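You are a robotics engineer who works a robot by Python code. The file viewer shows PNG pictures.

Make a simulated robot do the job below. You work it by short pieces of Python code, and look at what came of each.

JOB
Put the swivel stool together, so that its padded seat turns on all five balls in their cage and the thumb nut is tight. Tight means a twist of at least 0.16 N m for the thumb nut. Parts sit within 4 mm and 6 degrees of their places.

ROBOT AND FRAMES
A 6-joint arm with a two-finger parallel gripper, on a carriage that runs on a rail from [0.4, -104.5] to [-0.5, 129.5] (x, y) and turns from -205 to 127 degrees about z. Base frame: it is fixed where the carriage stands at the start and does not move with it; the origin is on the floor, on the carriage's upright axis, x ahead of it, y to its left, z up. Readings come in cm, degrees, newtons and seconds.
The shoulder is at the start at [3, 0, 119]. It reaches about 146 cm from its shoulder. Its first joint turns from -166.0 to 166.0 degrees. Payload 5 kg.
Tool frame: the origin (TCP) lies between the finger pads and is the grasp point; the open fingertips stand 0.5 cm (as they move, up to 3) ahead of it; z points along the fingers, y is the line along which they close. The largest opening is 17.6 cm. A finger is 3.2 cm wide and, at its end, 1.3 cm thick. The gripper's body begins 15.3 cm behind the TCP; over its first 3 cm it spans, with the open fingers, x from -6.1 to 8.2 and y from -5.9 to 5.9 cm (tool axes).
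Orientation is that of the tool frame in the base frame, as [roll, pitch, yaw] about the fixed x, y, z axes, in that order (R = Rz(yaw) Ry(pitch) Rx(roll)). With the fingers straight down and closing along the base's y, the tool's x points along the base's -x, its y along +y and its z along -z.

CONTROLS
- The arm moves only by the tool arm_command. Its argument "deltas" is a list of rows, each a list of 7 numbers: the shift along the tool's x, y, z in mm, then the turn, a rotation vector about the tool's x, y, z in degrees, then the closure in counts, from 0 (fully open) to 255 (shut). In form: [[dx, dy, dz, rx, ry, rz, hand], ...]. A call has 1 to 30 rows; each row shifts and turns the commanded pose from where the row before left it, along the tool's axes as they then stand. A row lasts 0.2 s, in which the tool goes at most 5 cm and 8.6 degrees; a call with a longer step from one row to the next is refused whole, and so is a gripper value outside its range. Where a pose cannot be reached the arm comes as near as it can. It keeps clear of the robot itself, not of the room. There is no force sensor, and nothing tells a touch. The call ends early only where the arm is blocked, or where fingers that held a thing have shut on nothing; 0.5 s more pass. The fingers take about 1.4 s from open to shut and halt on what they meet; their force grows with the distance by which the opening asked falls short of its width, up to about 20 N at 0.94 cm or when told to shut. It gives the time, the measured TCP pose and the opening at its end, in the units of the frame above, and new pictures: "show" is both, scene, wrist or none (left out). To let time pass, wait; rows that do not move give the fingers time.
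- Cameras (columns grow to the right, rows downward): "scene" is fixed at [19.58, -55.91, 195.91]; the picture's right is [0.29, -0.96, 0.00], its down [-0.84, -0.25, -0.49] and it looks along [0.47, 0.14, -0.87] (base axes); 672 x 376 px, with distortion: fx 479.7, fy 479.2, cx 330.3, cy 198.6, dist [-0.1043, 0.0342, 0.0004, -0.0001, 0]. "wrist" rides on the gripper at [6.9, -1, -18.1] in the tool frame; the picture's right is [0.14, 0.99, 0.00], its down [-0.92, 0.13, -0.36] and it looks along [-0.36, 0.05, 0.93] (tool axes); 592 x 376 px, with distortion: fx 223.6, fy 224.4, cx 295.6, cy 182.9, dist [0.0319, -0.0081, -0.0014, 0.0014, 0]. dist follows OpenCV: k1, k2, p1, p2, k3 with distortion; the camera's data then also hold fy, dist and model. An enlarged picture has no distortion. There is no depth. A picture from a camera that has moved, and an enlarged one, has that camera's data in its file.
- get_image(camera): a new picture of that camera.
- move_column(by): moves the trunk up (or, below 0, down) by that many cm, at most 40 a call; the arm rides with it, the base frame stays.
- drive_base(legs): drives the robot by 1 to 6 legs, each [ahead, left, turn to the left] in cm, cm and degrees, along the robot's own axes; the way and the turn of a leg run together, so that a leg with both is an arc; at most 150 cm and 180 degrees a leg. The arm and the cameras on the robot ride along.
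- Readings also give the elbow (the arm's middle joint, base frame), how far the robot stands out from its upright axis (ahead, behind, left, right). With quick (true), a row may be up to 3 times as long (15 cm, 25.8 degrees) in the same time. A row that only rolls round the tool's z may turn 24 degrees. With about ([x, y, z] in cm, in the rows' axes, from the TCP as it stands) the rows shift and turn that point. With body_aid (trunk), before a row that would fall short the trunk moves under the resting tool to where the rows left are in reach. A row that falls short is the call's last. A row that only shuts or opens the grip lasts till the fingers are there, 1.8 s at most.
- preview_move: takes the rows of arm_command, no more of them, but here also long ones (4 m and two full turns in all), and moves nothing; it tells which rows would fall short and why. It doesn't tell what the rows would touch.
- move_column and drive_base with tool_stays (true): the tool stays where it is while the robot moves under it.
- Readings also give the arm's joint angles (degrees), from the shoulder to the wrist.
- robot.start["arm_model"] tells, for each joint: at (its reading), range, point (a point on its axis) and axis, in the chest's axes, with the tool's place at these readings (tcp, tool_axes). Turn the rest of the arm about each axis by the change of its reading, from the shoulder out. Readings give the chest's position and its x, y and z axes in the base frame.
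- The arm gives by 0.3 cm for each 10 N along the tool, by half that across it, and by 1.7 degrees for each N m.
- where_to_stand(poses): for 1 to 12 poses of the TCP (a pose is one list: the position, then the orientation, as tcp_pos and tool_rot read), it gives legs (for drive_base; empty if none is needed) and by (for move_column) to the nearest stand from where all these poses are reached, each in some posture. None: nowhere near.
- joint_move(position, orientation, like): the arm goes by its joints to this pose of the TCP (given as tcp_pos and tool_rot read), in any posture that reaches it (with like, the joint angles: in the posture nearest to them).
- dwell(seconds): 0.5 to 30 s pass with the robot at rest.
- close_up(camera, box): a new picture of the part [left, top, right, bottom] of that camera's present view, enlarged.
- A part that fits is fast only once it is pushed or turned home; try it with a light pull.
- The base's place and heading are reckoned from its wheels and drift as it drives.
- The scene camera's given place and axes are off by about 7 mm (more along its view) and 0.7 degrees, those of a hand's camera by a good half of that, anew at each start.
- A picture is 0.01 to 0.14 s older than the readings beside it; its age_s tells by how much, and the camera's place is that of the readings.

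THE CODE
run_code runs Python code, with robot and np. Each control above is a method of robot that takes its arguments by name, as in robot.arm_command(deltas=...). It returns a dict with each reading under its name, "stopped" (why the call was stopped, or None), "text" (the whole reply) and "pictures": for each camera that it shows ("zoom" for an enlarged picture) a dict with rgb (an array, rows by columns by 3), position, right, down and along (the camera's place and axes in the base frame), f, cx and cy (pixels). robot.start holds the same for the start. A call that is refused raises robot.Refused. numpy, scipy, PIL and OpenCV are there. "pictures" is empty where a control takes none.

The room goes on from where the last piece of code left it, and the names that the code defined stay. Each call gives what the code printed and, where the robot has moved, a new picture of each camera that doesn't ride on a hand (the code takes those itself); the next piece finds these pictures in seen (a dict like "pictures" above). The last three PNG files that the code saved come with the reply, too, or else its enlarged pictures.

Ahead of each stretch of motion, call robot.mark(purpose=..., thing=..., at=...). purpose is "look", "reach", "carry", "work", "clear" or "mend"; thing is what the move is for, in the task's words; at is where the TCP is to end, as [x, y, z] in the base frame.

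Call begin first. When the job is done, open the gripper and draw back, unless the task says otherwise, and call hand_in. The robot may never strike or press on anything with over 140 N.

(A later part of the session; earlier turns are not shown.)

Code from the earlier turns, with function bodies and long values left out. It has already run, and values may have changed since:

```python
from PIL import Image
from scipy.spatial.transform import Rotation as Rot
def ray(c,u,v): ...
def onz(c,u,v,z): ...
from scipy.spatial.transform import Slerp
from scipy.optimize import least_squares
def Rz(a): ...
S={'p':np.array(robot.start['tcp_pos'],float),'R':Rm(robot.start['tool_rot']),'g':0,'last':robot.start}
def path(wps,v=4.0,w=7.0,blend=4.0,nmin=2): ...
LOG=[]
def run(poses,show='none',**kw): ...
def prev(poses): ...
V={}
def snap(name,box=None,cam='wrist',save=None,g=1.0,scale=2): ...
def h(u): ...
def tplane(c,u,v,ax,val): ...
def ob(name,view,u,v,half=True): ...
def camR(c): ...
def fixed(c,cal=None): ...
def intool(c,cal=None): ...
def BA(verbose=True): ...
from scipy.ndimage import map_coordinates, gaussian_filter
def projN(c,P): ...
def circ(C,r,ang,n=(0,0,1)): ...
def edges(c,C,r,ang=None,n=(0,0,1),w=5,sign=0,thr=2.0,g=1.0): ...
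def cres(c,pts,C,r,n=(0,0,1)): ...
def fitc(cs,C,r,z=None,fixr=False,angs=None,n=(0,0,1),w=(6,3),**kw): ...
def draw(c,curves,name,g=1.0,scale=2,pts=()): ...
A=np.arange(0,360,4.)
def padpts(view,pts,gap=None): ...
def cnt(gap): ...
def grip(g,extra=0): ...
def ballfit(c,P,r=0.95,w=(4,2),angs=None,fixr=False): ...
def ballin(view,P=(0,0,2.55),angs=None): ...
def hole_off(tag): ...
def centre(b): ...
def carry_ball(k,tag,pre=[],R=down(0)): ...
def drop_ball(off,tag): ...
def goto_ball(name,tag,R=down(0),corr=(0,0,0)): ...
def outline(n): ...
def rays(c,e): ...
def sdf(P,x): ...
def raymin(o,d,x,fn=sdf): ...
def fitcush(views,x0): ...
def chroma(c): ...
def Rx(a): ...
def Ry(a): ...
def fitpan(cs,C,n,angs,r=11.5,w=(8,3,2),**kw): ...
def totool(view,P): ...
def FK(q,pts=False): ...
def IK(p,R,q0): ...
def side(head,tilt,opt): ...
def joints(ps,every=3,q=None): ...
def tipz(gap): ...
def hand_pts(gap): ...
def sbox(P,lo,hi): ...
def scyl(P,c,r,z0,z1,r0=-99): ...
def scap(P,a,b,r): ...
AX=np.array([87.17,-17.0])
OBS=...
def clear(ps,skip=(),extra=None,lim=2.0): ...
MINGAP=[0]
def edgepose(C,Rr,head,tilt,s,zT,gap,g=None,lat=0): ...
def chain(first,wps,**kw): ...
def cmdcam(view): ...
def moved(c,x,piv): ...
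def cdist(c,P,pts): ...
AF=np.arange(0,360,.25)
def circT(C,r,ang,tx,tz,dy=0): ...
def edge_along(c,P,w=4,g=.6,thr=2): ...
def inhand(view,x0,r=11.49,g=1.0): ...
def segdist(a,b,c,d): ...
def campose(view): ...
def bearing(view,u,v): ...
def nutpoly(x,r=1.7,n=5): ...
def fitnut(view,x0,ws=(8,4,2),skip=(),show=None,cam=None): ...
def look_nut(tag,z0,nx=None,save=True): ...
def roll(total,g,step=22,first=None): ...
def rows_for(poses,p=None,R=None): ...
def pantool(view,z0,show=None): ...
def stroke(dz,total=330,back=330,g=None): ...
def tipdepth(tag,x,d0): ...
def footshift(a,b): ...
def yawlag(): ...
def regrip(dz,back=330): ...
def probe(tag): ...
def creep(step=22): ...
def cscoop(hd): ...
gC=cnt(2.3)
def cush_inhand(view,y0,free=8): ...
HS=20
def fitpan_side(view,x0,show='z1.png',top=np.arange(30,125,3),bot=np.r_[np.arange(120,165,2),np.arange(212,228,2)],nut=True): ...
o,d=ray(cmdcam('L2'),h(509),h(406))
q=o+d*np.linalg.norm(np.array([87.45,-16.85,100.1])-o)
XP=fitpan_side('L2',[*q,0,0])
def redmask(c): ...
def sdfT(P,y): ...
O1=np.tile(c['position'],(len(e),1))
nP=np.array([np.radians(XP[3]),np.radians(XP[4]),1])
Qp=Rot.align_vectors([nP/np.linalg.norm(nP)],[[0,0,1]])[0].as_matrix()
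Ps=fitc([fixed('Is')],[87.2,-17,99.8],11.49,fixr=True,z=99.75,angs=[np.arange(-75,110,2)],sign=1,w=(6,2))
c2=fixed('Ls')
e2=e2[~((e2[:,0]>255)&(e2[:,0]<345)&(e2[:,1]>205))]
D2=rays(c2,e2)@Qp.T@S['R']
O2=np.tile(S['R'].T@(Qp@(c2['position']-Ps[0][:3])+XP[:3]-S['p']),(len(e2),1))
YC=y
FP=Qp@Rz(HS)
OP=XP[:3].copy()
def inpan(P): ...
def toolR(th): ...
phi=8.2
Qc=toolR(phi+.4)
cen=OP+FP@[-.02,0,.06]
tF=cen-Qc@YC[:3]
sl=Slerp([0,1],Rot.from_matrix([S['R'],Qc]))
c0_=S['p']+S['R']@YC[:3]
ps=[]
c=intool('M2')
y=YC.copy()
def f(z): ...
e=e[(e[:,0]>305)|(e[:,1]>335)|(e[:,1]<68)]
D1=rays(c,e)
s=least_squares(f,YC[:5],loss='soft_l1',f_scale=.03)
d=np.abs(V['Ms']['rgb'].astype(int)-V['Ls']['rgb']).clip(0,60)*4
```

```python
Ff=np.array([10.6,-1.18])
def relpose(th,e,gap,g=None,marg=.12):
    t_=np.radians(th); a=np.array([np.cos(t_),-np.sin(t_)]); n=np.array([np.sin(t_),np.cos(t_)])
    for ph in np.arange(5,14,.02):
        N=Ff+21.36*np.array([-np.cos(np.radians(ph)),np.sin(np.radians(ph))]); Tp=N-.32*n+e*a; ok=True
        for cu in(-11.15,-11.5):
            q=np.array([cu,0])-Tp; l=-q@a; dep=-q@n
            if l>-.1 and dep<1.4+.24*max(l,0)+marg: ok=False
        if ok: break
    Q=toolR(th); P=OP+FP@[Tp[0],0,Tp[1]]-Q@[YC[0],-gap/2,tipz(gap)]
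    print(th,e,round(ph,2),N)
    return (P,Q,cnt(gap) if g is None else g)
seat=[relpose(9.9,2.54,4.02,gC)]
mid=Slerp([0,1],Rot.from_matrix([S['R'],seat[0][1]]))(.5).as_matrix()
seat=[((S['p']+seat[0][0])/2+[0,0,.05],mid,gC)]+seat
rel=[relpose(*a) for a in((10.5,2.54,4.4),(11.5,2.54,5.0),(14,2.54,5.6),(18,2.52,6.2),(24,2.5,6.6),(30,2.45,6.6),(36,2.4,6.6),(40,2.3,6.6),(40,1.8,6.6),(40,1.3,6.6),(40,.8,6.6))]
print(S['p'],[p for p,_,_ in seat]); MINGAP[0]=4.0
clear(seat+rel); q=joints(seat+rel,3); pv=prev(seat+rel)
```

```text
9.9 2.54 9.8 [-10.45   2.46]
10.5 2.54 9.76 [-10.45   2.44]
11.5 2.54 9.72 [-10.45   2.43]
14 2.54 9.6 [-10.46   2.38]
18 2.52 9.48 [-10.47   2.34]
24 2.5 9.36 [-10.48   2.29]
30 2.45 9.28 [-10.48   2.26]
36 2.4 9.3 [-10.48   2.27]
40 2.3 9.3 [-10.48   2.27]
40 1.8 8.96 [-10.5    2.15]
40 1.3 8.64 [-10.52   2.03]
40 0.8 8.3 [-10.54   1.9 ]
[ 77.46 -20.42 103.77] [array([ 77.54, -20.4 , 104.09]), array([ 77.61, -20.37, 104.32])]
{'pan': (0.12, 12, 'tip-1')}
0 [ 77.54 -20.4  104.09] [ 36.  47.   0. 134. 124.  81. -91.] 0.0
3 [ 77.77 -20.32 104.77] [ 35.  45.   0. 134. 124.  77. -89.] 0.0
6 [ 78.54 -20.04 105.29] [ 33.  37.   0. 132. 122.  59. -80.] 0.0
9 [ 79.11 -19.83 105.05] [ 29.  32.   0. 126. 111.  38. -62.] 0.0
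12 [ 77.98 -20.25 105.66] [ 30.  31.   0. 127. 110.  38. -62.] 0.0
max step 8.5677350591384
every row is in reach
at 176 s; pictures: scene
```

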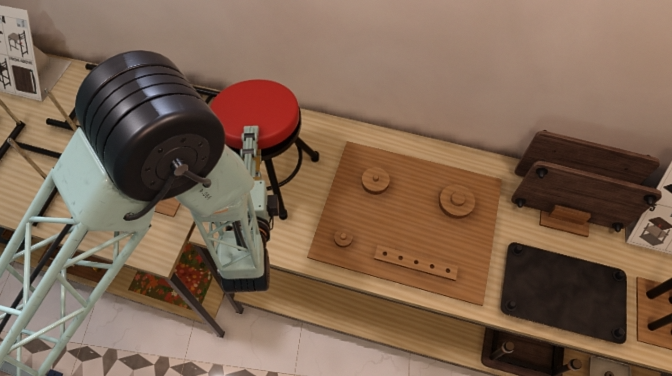

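```python
r=run(seat+[(seat[-1][0],seat[-1][1],cnt(4.4))])
robot.mark(purpose='clear',thing='seat pad',at=[75.5,-21.2,107.0])
r=run(rel)
snap('O2',[180,15,400,260]); snap('O1',[215,110,365,230],save='z3.png',g=.5); snap('Os',[205,60,315,165],cam='scene',save='z2.png',g=.6)
XP3=fitpan_side('O2',XP,top=np.r_[np.arange(95,190,2)],bot=np.r_[np.arange(120,190,2)],nut=False)
```

```text
t 176.9 tcp [77.38, -20.54, 104.58] rot [100.3, -0.3, 110.1] gap 4.31 g 191 err [-0.23 -0.17  0.26] [ 0.02 -0.2   0.1 ] q [36.2, 45.8, 0.0, 134.4, 123.7, 79.8, -89.8] stopped None
t 179.5 tcp [77.65, -20.38, 105.94] rot [130.0, -0.5, 110.3] gap 6.61 g 159 err [-0.33 -0.13  0.28] [ 0.34 -0.51  0.3 ] q [30.0, 30.6, 0.0, 127.4, 109.3, 38.9, -61.9] stopped None
pan [ 87.59 -16.86  99.82   0.71   0.35] 0.1 [45, 35]
at 180 s; pictures: scene, z3.png, z2.png, z1.png
```

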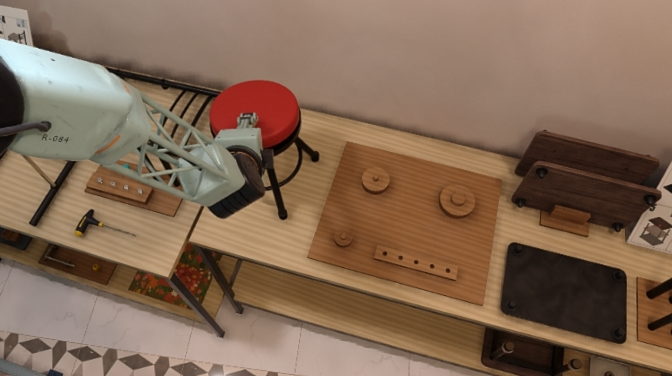

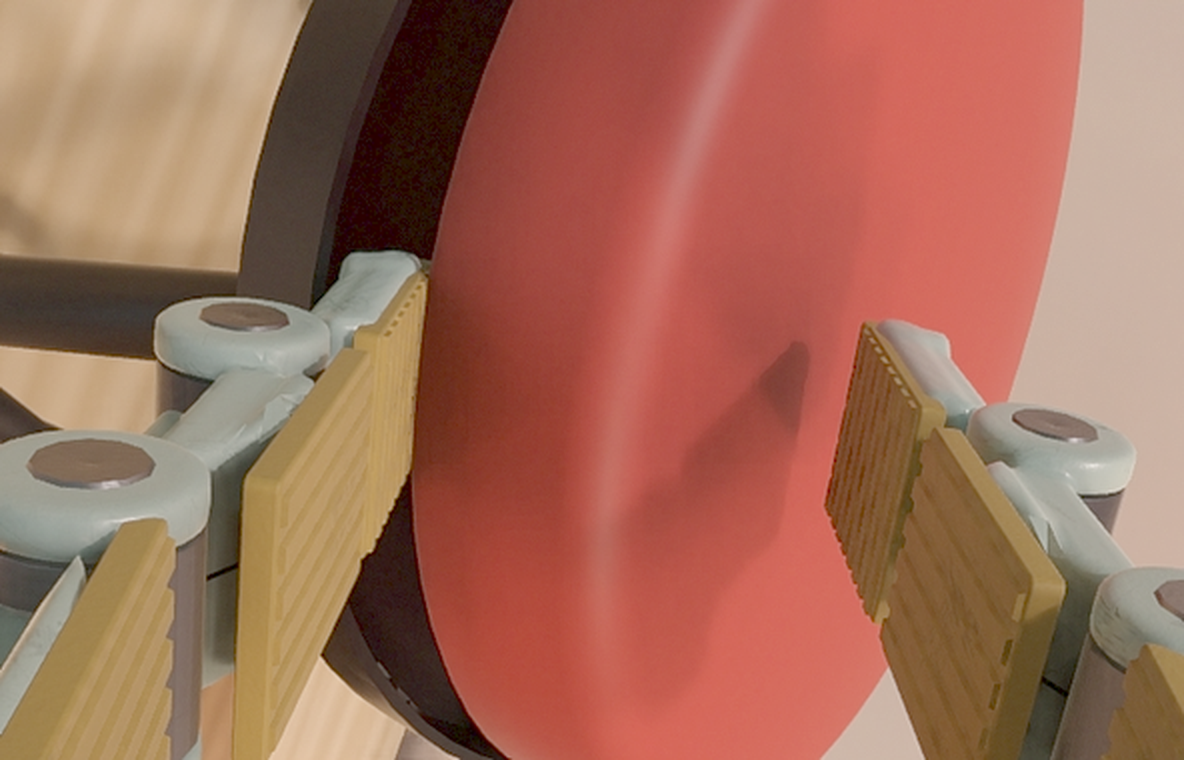

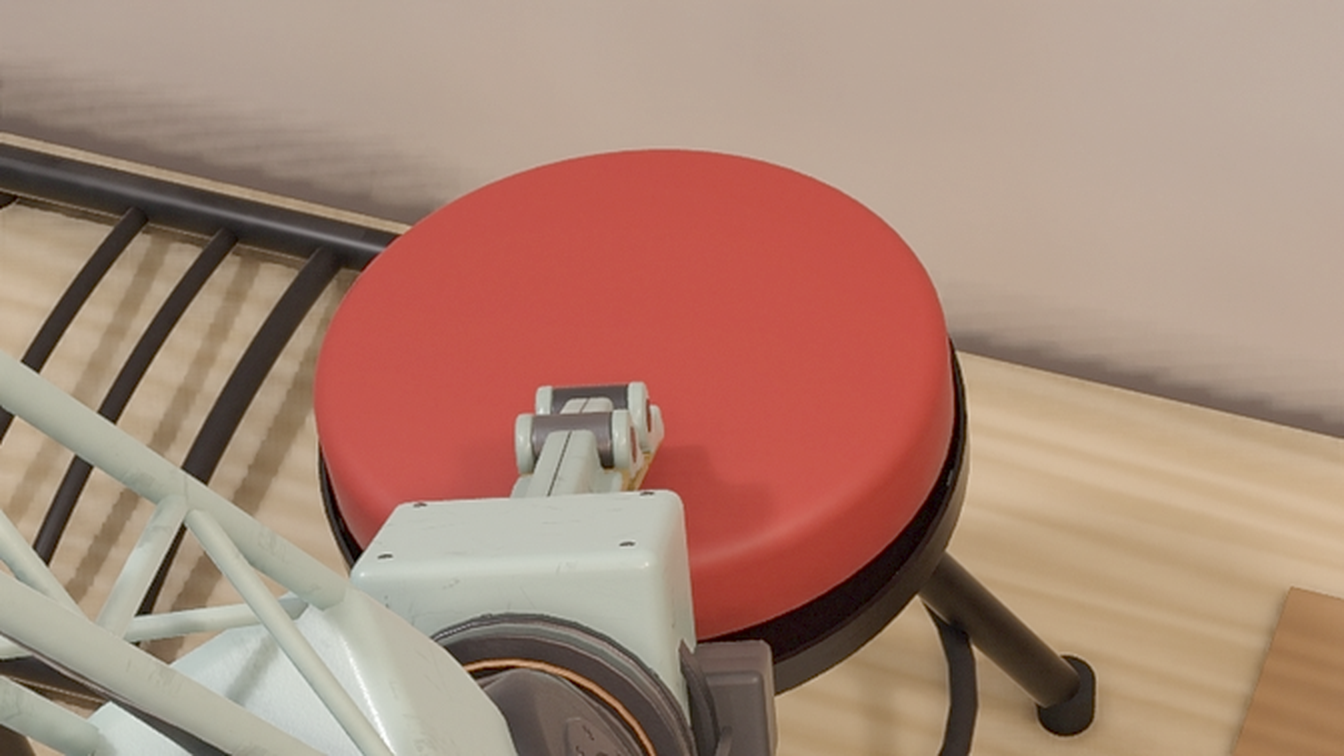

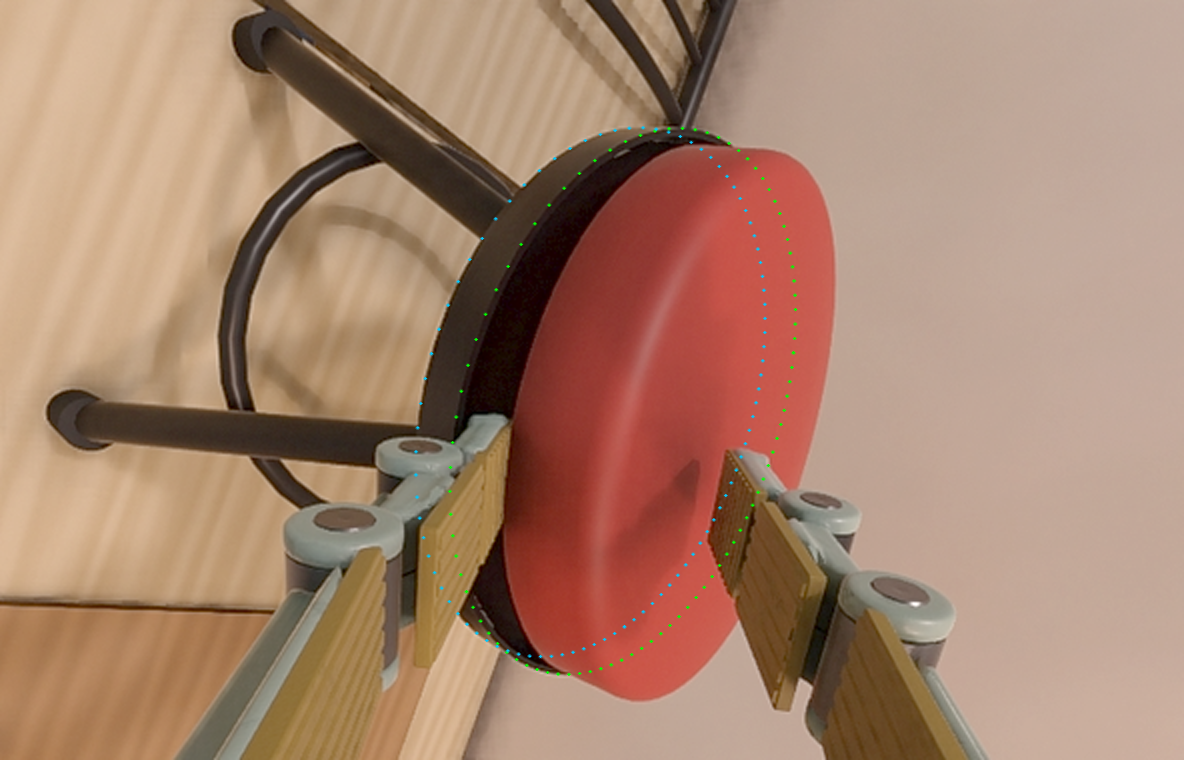

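```python
def sdfW(P,y):
    Q=Rot.from_rotvec([y[3],y[4],0],degrees=True).as_matrix(); L=(P-y[:3])@Q
    return sdf(L,[0,0,11.0,0,3.8,.32,.85])
def cush_in_pan(wv,sv,XPk,y0,keepw,keeps):
    n=np.array([np.radians(XPk[3]),np.radians(XPk[4]),1]); Fk=Rot.align_vectors([n/np.linalg.norm(n)],[[0,0,1]])[0].as_matrix()@Rz(HS)
    O=[];D=[]
    if wv:
        c=cmdcam(wv); e=outline(wv); e=e[keepw(e[:,0],e[:,1])]; D.append(rays(c,e)@Fk); O.append(np.tile((c['position']-XPk[:3])@Fk,(len(e),1)))
    if sv:
        c=fixed(sv); e=outline(sv); e=e[keeps(e[:,0],e[:,1])]; D.append(rays(c,e)@Rz(HS)); O.append(np.tile((c['position']-Ps[0][:3])@Rz(HS),(len(e),1)))
    O=np.vstack(O);D=np.vstack(D); y=np.array(y0,float)
    for fs in(.2,.04): s=least_squares(lambda y:raymin(O,D,y,sdfW),y,loss='soft_l1',f_scale=fs); y=s.x
    print('cushion in pan',y,np.median(abs(s.fun)).round(3)); return y,Fk
kw_=lambda u,v:~((u>352)&(v>235)&(v<312)); ks_=lambda u,v:~((u>178)&(u<352)&(v>185))
y,Fk=cush_in_pan('O2','Os',XP3,[0,0,.1,0,8.5],kw_,ks_); cush_in_pan('O2',None,XP3,y,kw_,ks_); cush_in_pan(None,'Os',XP3,y,kw_,ks_)
for q in([0,-3.3,tipz(6.6)],[0,-4.65,tipz(6.6)]): print((S['p']+S['R']@q-XP3[:3])@Fk)
```

```text
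cushion in pan [ 0.17 -0.01 -0.02 -0.56  8.06] 0.027
cushion in pan [-0.02 -0.02  0.05 -0.19  8.46] 0.015
cushion in pan [-0.01 -0.03  0.24 -0.35  8.33] 0.01
[-10.15   0.13   1.3 ]
[-11.01   0.14   0.27]
at 180 s; pictures: none, as the robot has not moved
```

```python
p=S['p'].copy();Q=S['R'];g=S['g']
r=run([(p+Fk@[-u,0,w],Q,g) for u,w in((.2,.05),(.4,.08),(.6,.1),(.8,.1),(1.0,.1),(1.3,.12),(2.0,.4))])
snap('P2',[170,15,390,260]); snap('Ps',[205,60,315,165],cam='scene',save='z2.png',g=.6)
XP4=fitpan_side('P2',XP3,top=np.r_[np.arange(95,190,2)],bot=np.r_[np.arange(120,190,2)],nut=False)
```

```text
t 181.4 tcp [75.9, -21.06, 106.17] rot [130.1, -0.6, 110.4] gap 6.61 g 159 err [-0.21 -0.13  0.08] [ 0.4  -0.38  0.4 ] q [31.5, 29.7, 0.0, 128.7, 108.2, 39.6, -62.2] stopped None
pan [ 87.36 -17.    99.85   0.53   0.6 ] 0.1 [44, 34]
at 181 s; pictures: scene, z2.png, z1.png
```

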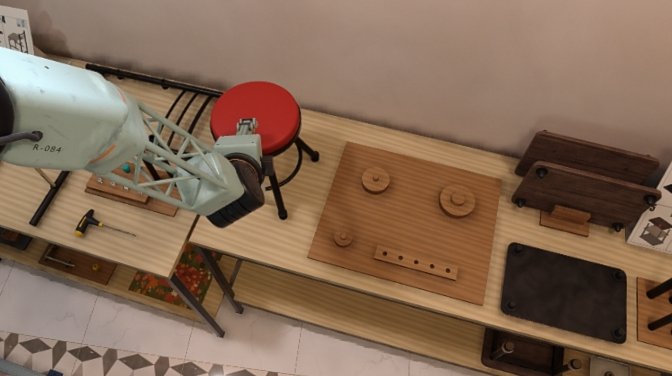

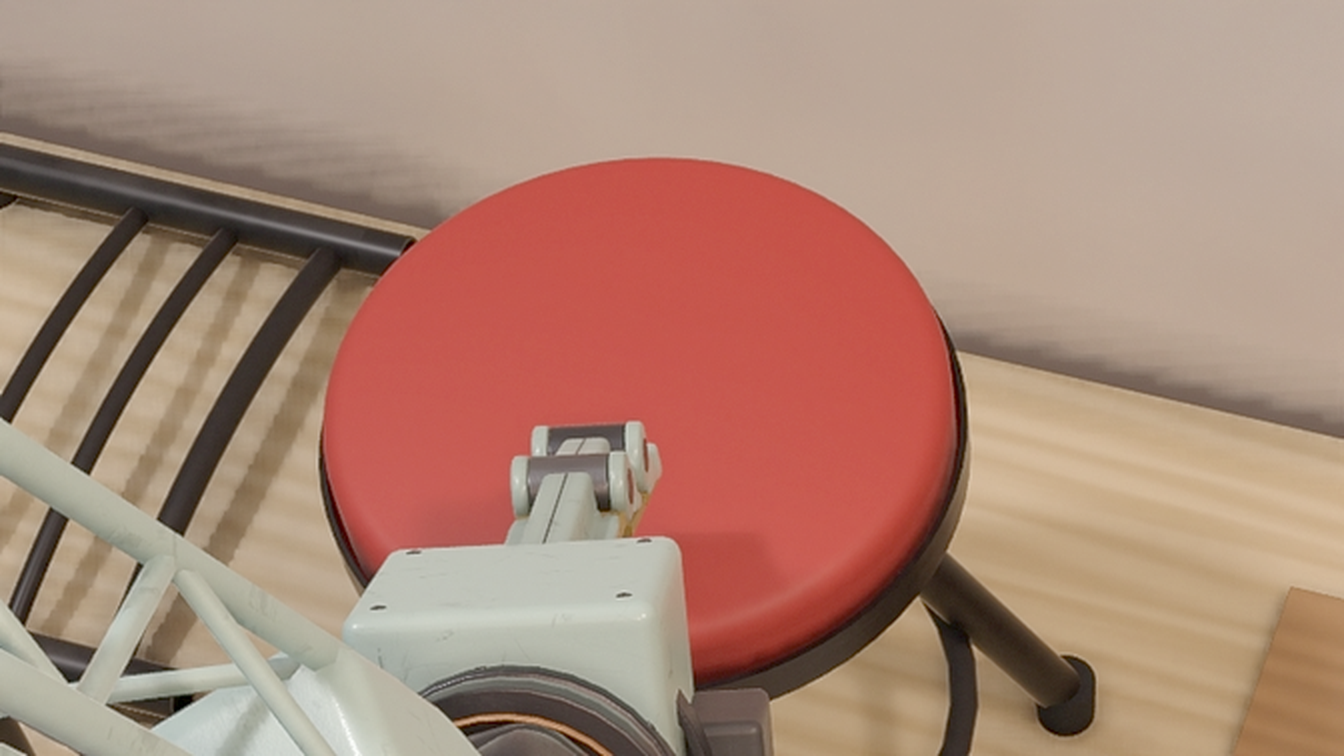

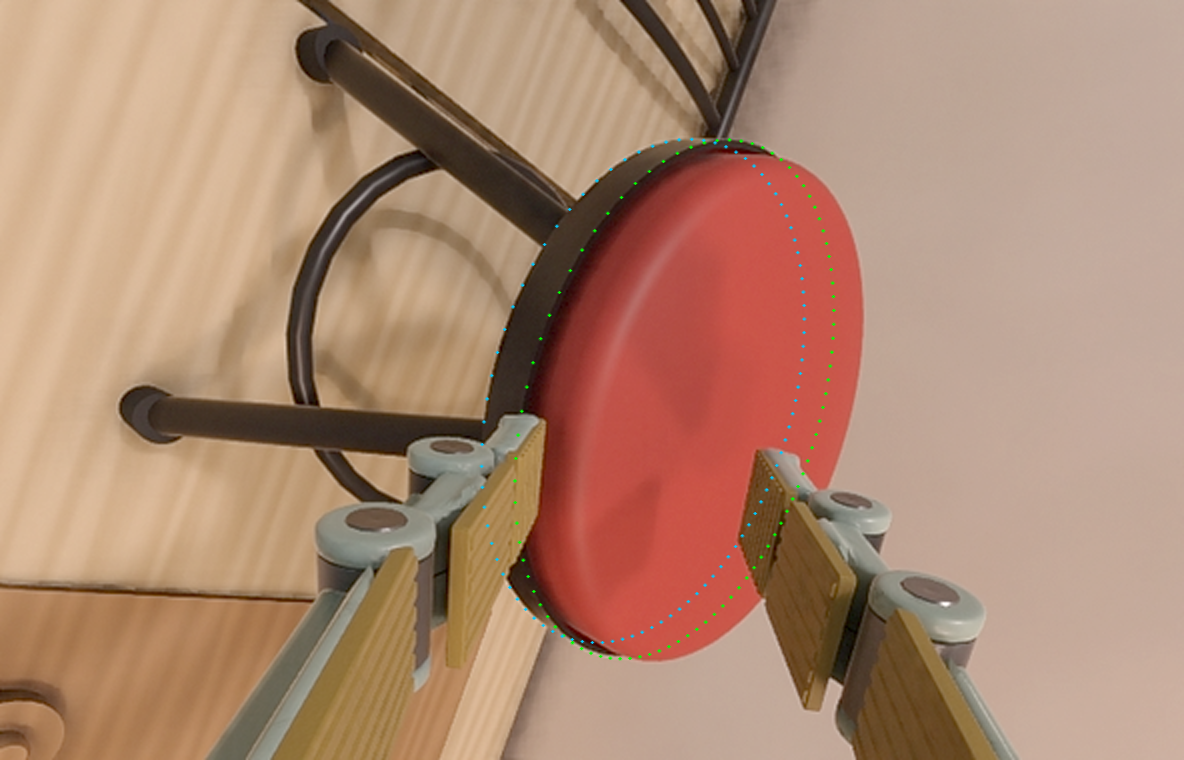

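```python
kw_=lambda u,v:((u>392)&(v<225))|((v>305)&(u>322)&(u<375)); ks_=lambda u,v:(v<150)|((u<200)&(v<205))
y,Fk=cush_in_pan('P2','Ps',XP4,[0,0,-1.4,0,0],kw_,ks_); cush_in_pan('P2',None,XP4,y,kw_,ks_); cush_in_pan(None,'Ps',XP4,y,kw_,ks_)
for nm,c,o_,F_,kp in(('P2',cmdcam('P2'),XP4[:3],Fk,kw_),('Ps',fixed('Ps'),Ps[0][:3],Rz(HS),ks_)):
    e=outline(nm); e=e[kp(e[:,0],e[:,1])]; D=rays(c,e)@F_; O=(c['position']-o_)@F_
    s=least_squares(lambda z:raymin(O,D,np.array([0,0,z[0],0,0]),sdfW),[-1.4]); print(nm,s.x,s.fun.std().round(3))
    s=least_squares(lambda z:raymin(O,D,np.array([0,0,z[0],z[1],z[2]]),sdfW),[-1.4,0,0]); print(nm,s.x,s.fun.std().round(3))
n=Fk[:,2]
draw(cmdcam('P2'),[circ(XP4[:3]+n*2.3,10.15,A,n),circ(XP4[:3],11.25,A,n)],'z1.png',.6)
draw(fixed('Ps'),[circ(Ps[0][:3]+[0,0,2.3],10.15,A),circ(Ps[0][:3],11.25,A)],'z2.png',.6)
```

```text
cushion in pan [ 0.33  0.02 -1.66  0.1   0.31] 0.006
cushion in pan [ 0.16  0.02 -1.65  0.27 -0.06] 0.004
cushion in pan [ 0.39  0.04 -1.7   0.    0.46] 0.006
P2 [-1.58] 0.053
P2 [-1.63  0.59 -0.39] 0.02
Ps [-1.35] 0.028
Ps [-1.36 -0.26 -0.21] 0.027
at 181 s; pictures: z1.png, z2.png
```

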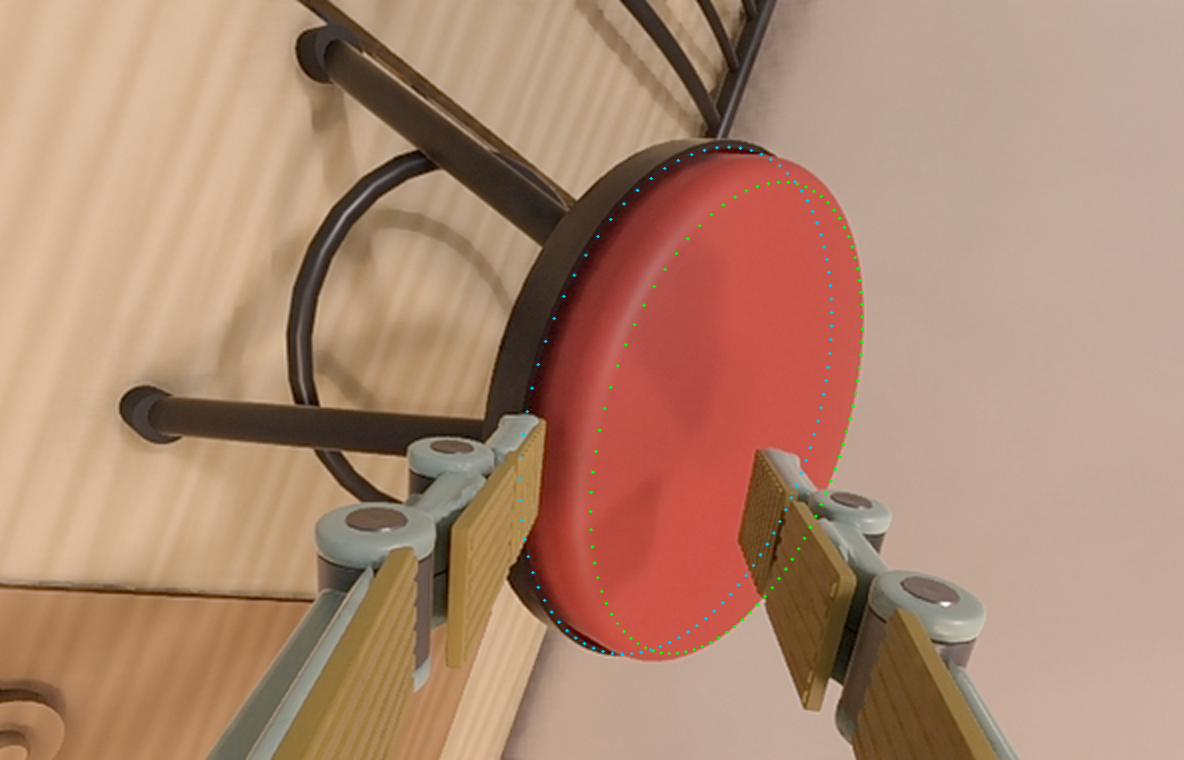

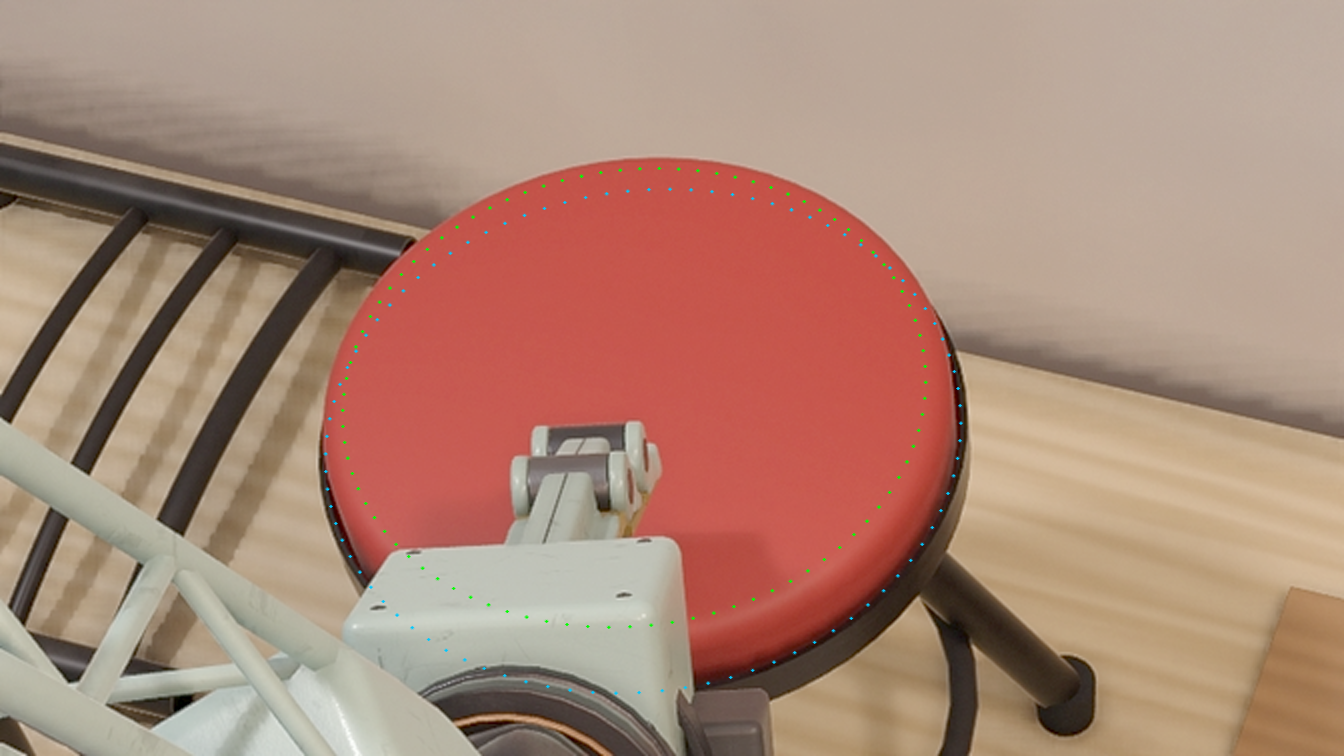

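```python
MINGAP[0]=0
OBS['cushion']=lambda P:scyl(P,AX,11,98.3,102.5)
robot.mark(purpose='work',thing='seat pad',at=[87.3,-16.9,104.4])
p=S['p'].copy();Q=S['R']; QV=side(HS,90,1); gP=cnt(2.0)
ps=path([(p+[.3,0,5],side(HS,47,1),cnt(5.5)),([87.3,-16.88,109.5],QV,gP),([87.3,-16.88,106.2],QV,gP)],v=2.5,w=7,blend=2.5)
clear(ps); joints(ps,4)
ps+=[(np.array([87.3,-16.88,z]),QV,gP) for z in(105.7,105.3,105.0)]
r=run(ps)
snap('Q2',[100,10,500,320],save='z1.png',g=.6); snap('Qs',[205,60,315,165],cam='scene',save='z2.png',g=.5)
```

```text
{'cushion': (0.64, 0, 'tip-1')}
0 [ 76.15 -20.93 106.87] [ 31.  29.   0. 128. 106.  37. -59.] 0.0
4 [ 79.57 -19.75 110.63] [ 23.  26.   0. 114.  52.  26.   3.] 0.0
8 [ 86.28 -17.26 109.64] [13. 36.  0. 88.  3. 52. 56.] 0.0
11 [ 87.3  -16.88 106.2 ] [11. 40.  0. 85.  0. 55. 59.] 0.0
max step 23.931938396032237
t 184.7 tcp [87.0, -17.17, 105.96] rot [179.7, 0.0, 110.0] gap 1.99 g 226 err [-0.3  -0.29  0.96] [ 0.1  -0.28 -0.  ] q [11.5, 39.5, 0.0, 86.1, 0.1, 54.1, 58.4] stopped None
at 185 s; pictures: scene, z1.png, z2.png
```

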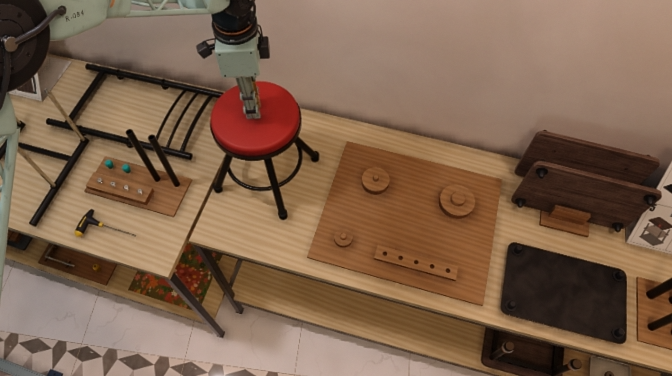

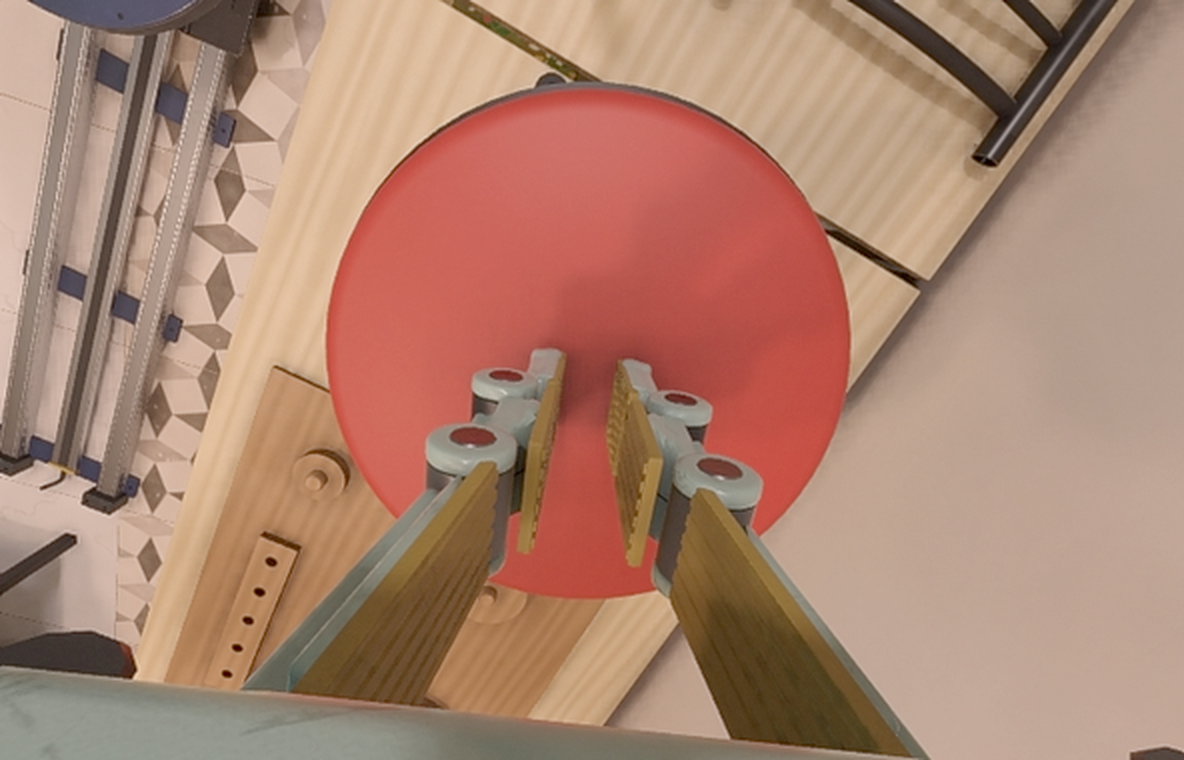

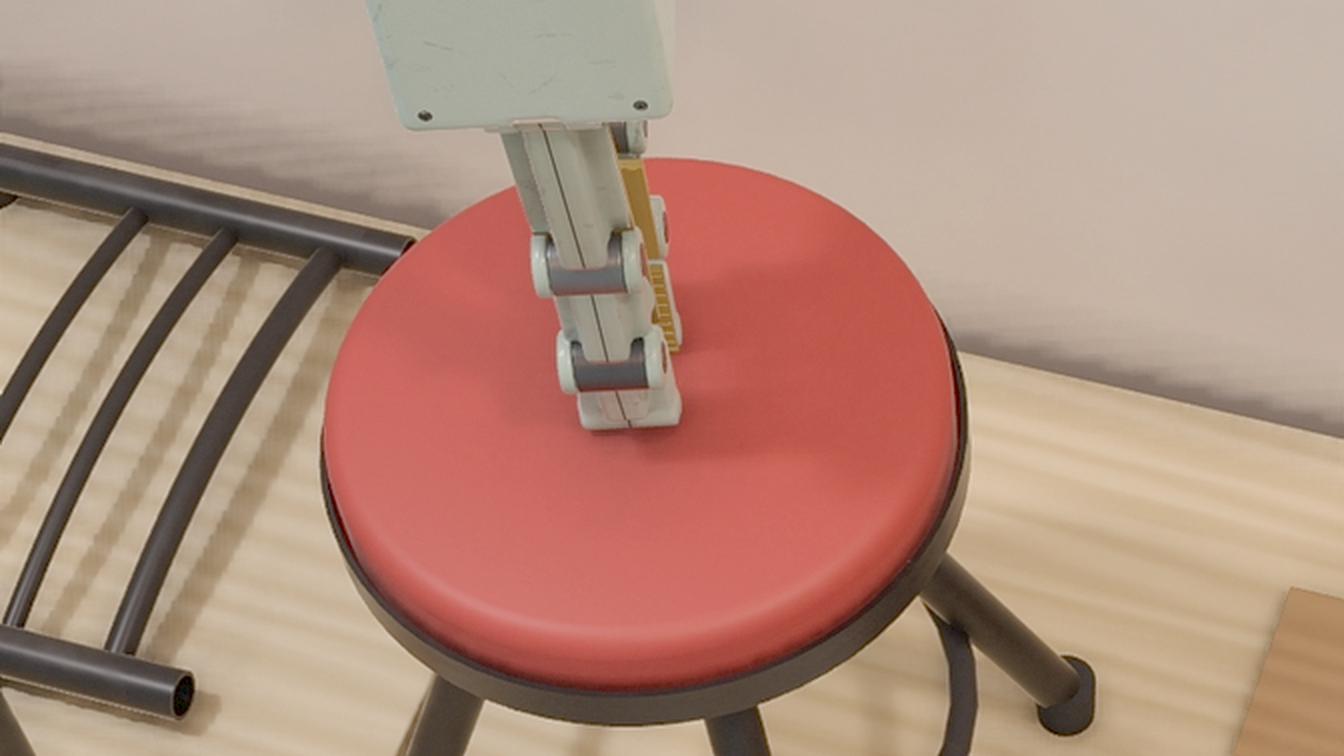

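```python
c=fixed('Q2'); e=outline('Q2'); e=e[np.hypot(e[:,0]-294,e[:,1]-172)>122]; D=rays(c,e)
s=least_squares(lambda z:raymin(c['position'],D,np.r_[z,0,0],sdfW),[87.1,-17,98.5],loss='cauchy',f_scale=.05,diff_step=1e-5); print('cushion bottom centre',s.x,'rim z',campose('T2')[0][2]-1.86)
snap('R0',[235,105,310,165],cam='scene',save='z1.png',g=.45)
f=(S['p']+[0,0,.3],S['R'],gP)
r=run([f]+[(f[0],f[1]@Rz(a),gP) for a in(2,6,12,18,23,25)])
print('lag',yawlag())
snap('R1',[235,105,310,165],cam='scene',save='z2.png',g=.45); snap('R2s',[195,85,335,230],cam='scene'); print('foot',footshift('Hs','R2s')); snap('R2',[100,10,500,320])
```

```text
cushion bottom centre [ 87.2  -17.07  98.57] rim z 99.82552508112751
t 186.6 tcp [87.05, -17.19, 105.97] rot [179.9, 0.0, 85.1] gap 1.99 g 226 err [-0.25 -0.31  0.67] [-0.01 -0.1   0.1 ] q [11.5, 39.6, 0.0, 85.9, 0.0, 54.5, 83.3] stopped None
lag 0.09999997461521312
foot [0 0]
at 187 s; pictures: scene, z1.png, z2.png
```

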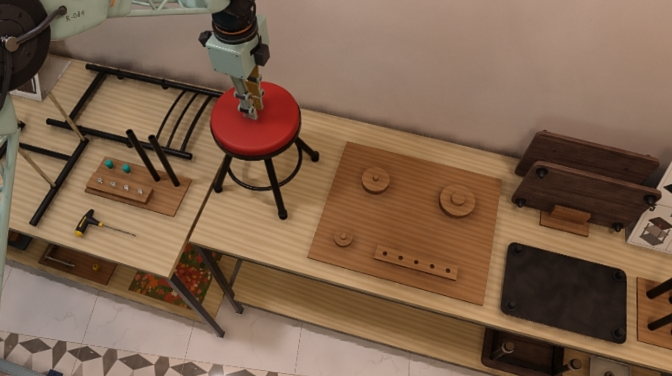

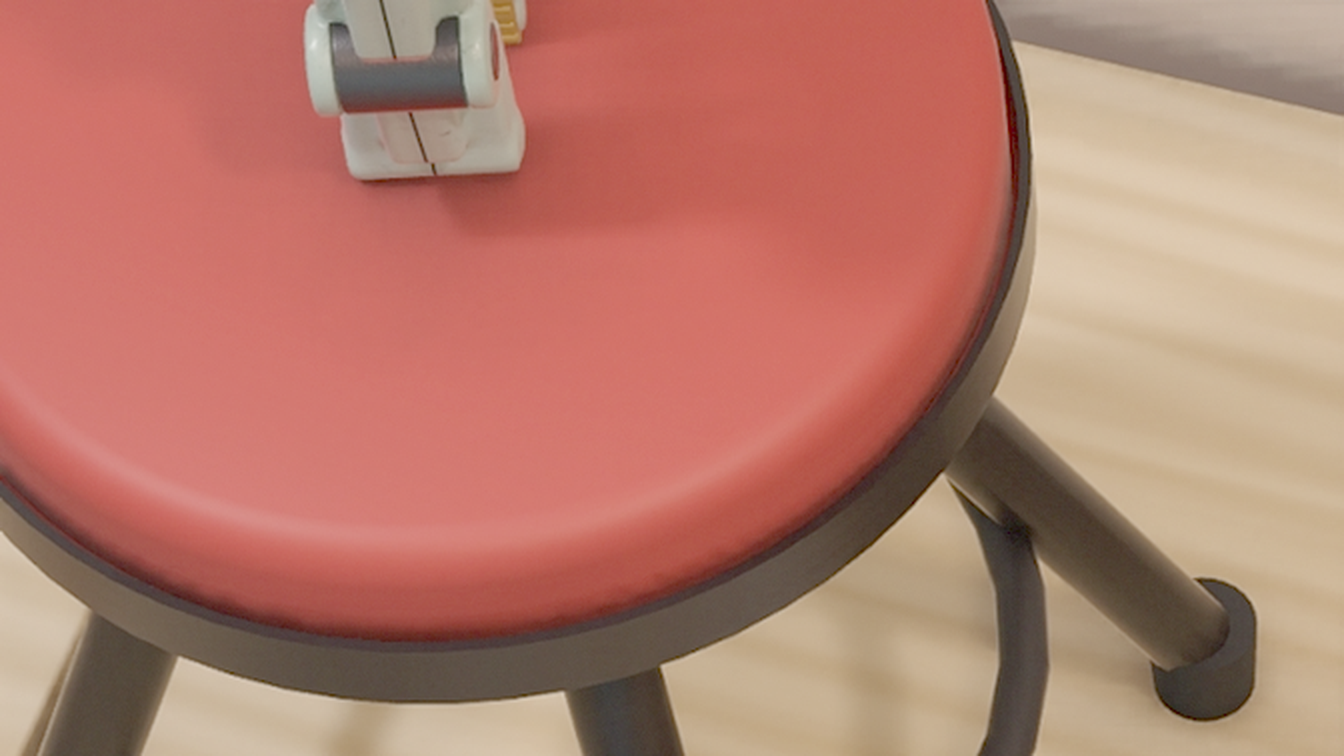

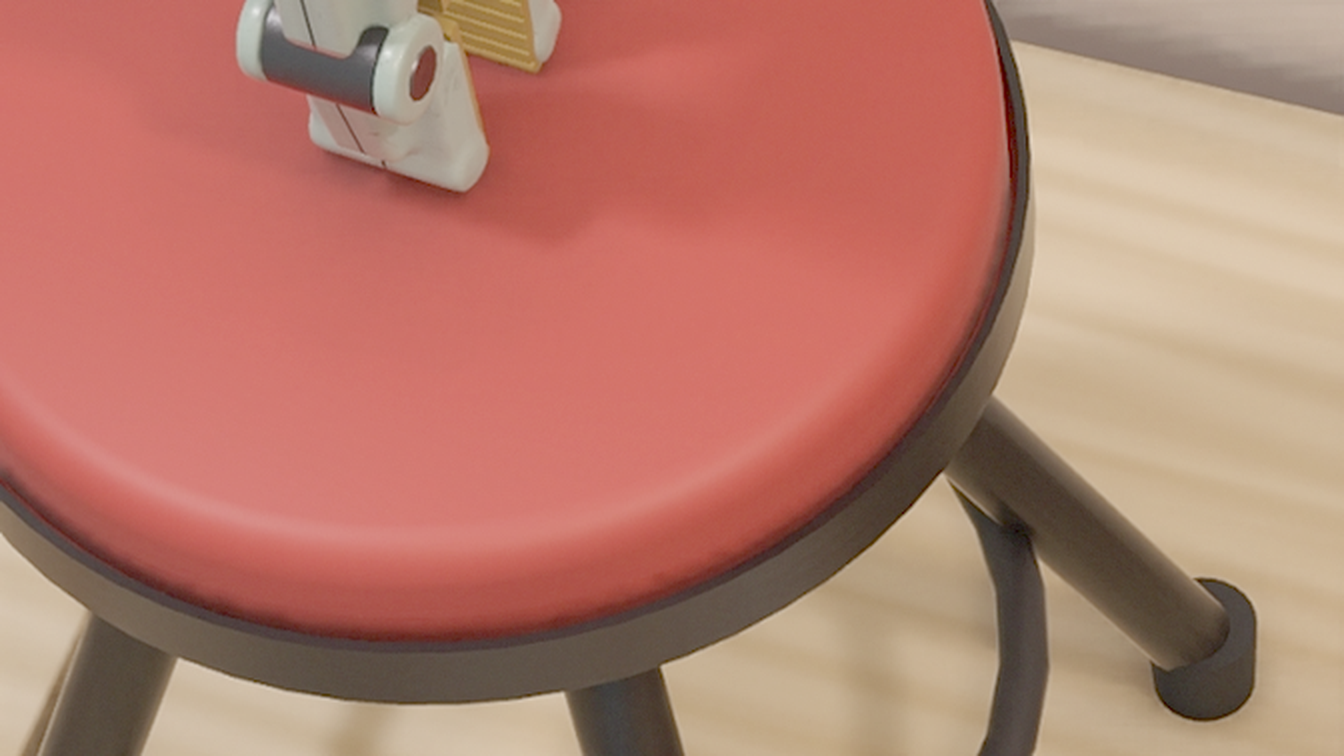

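```python
print('cushion bottom in tool',campose('Q2')[0][2]-98.57,'rim in tool',1.86+FK(LOG[V['Q2']['stop']-1][3]['joint angles'])[0][2]-FK(LOG[V['T2']['stop']-1][3]['joint angles'])[0][2])
robot.mark(purpose='clear',thing='swivel stool',at=[68,-14,121])
p=S['p'].copy();Q=S['R']
ps=chain([(p+[0,0,.8],Q,gP)],[(p+[0,0,7],Q,cnt(6)),([68,-14,121],Q,0)],v=3.2,blend=4)
r=run(ps)
snap('Z0',save='w.png',g=.7); snap('Z2',[250,20,560,300]); snap('Zs',[205,60,315,165],cam='scene',save='z1.png',g=.6); snap('Z3s',[195,85,335,230],cam='scene',save='z2.png'); print('foot',footshift('Hs','Z3s'))
cush_in_pan(None,'Zs',XP4,[0,0,-1.5,0,0],kw_,lambda u,v:(v<150)|((u<200)&(v<205)))
```

```text
cushion bottom in tool 7.341263006856082 rim in tool 5.9025260518287155
t 189.4 tcp [67.65, -14.3, 121.31] rot [179.5, -0.2, 85.3] gap 17.6 g 0 err [-0.35 -0.3   0.31] [ 0.16 -0.52  0.3 ] q [12.7, 17.6, 0.0, 105.0, 0.4, 56.9, 81.8] stopped None
foot [0 0]
cushion in pan [ 0.26  0.03 -1.63 -0.02  0.12] 0.006
at 189 s; pictures: scene, w.png, z1.png, z2.png
```

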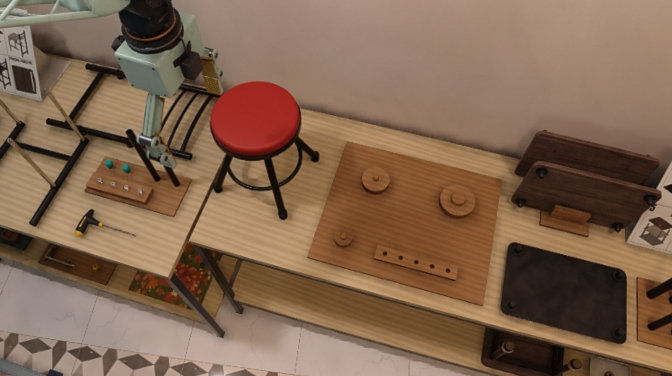

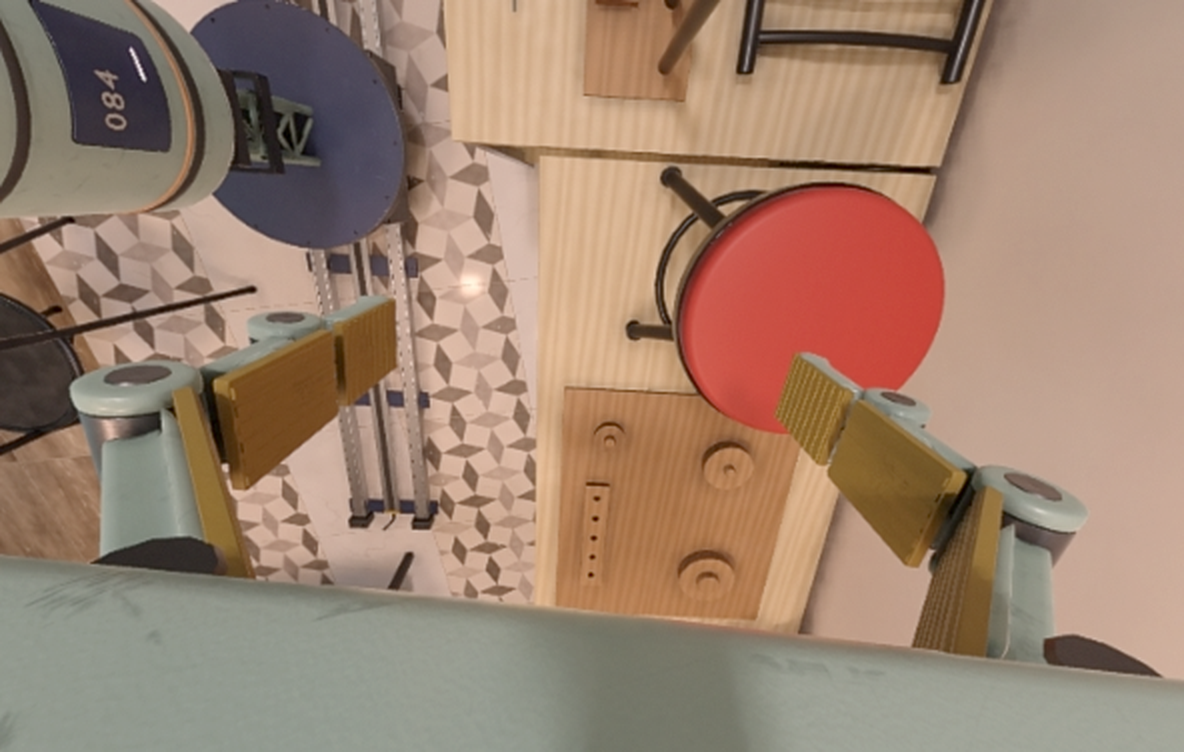

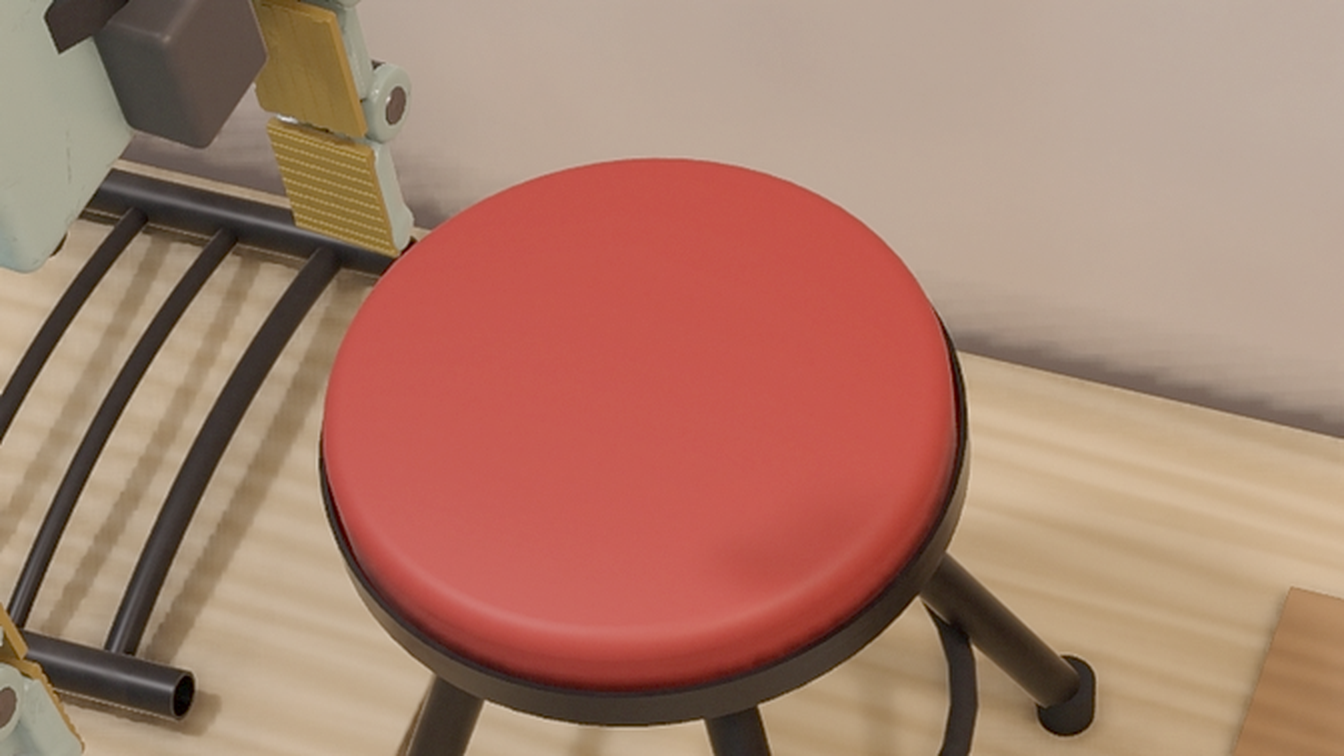

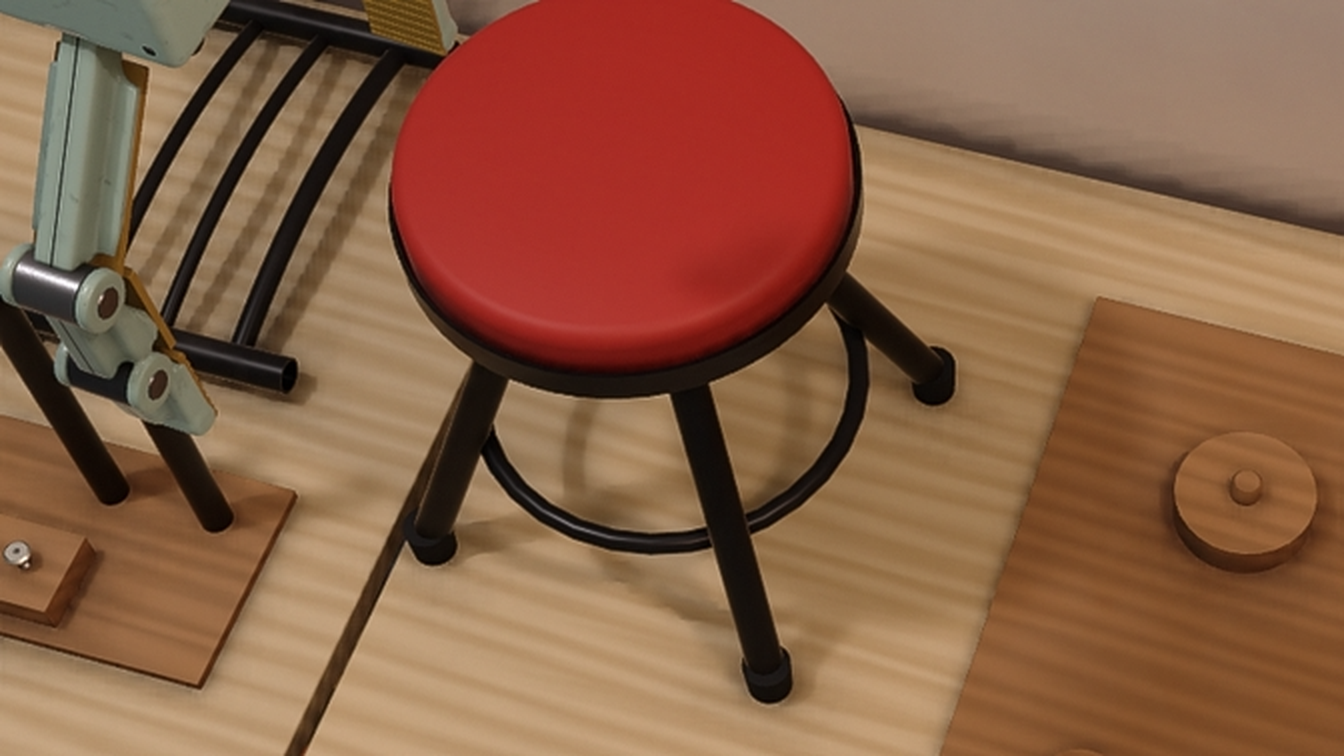

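Request:
hand_in()

```text
Handed in.
```

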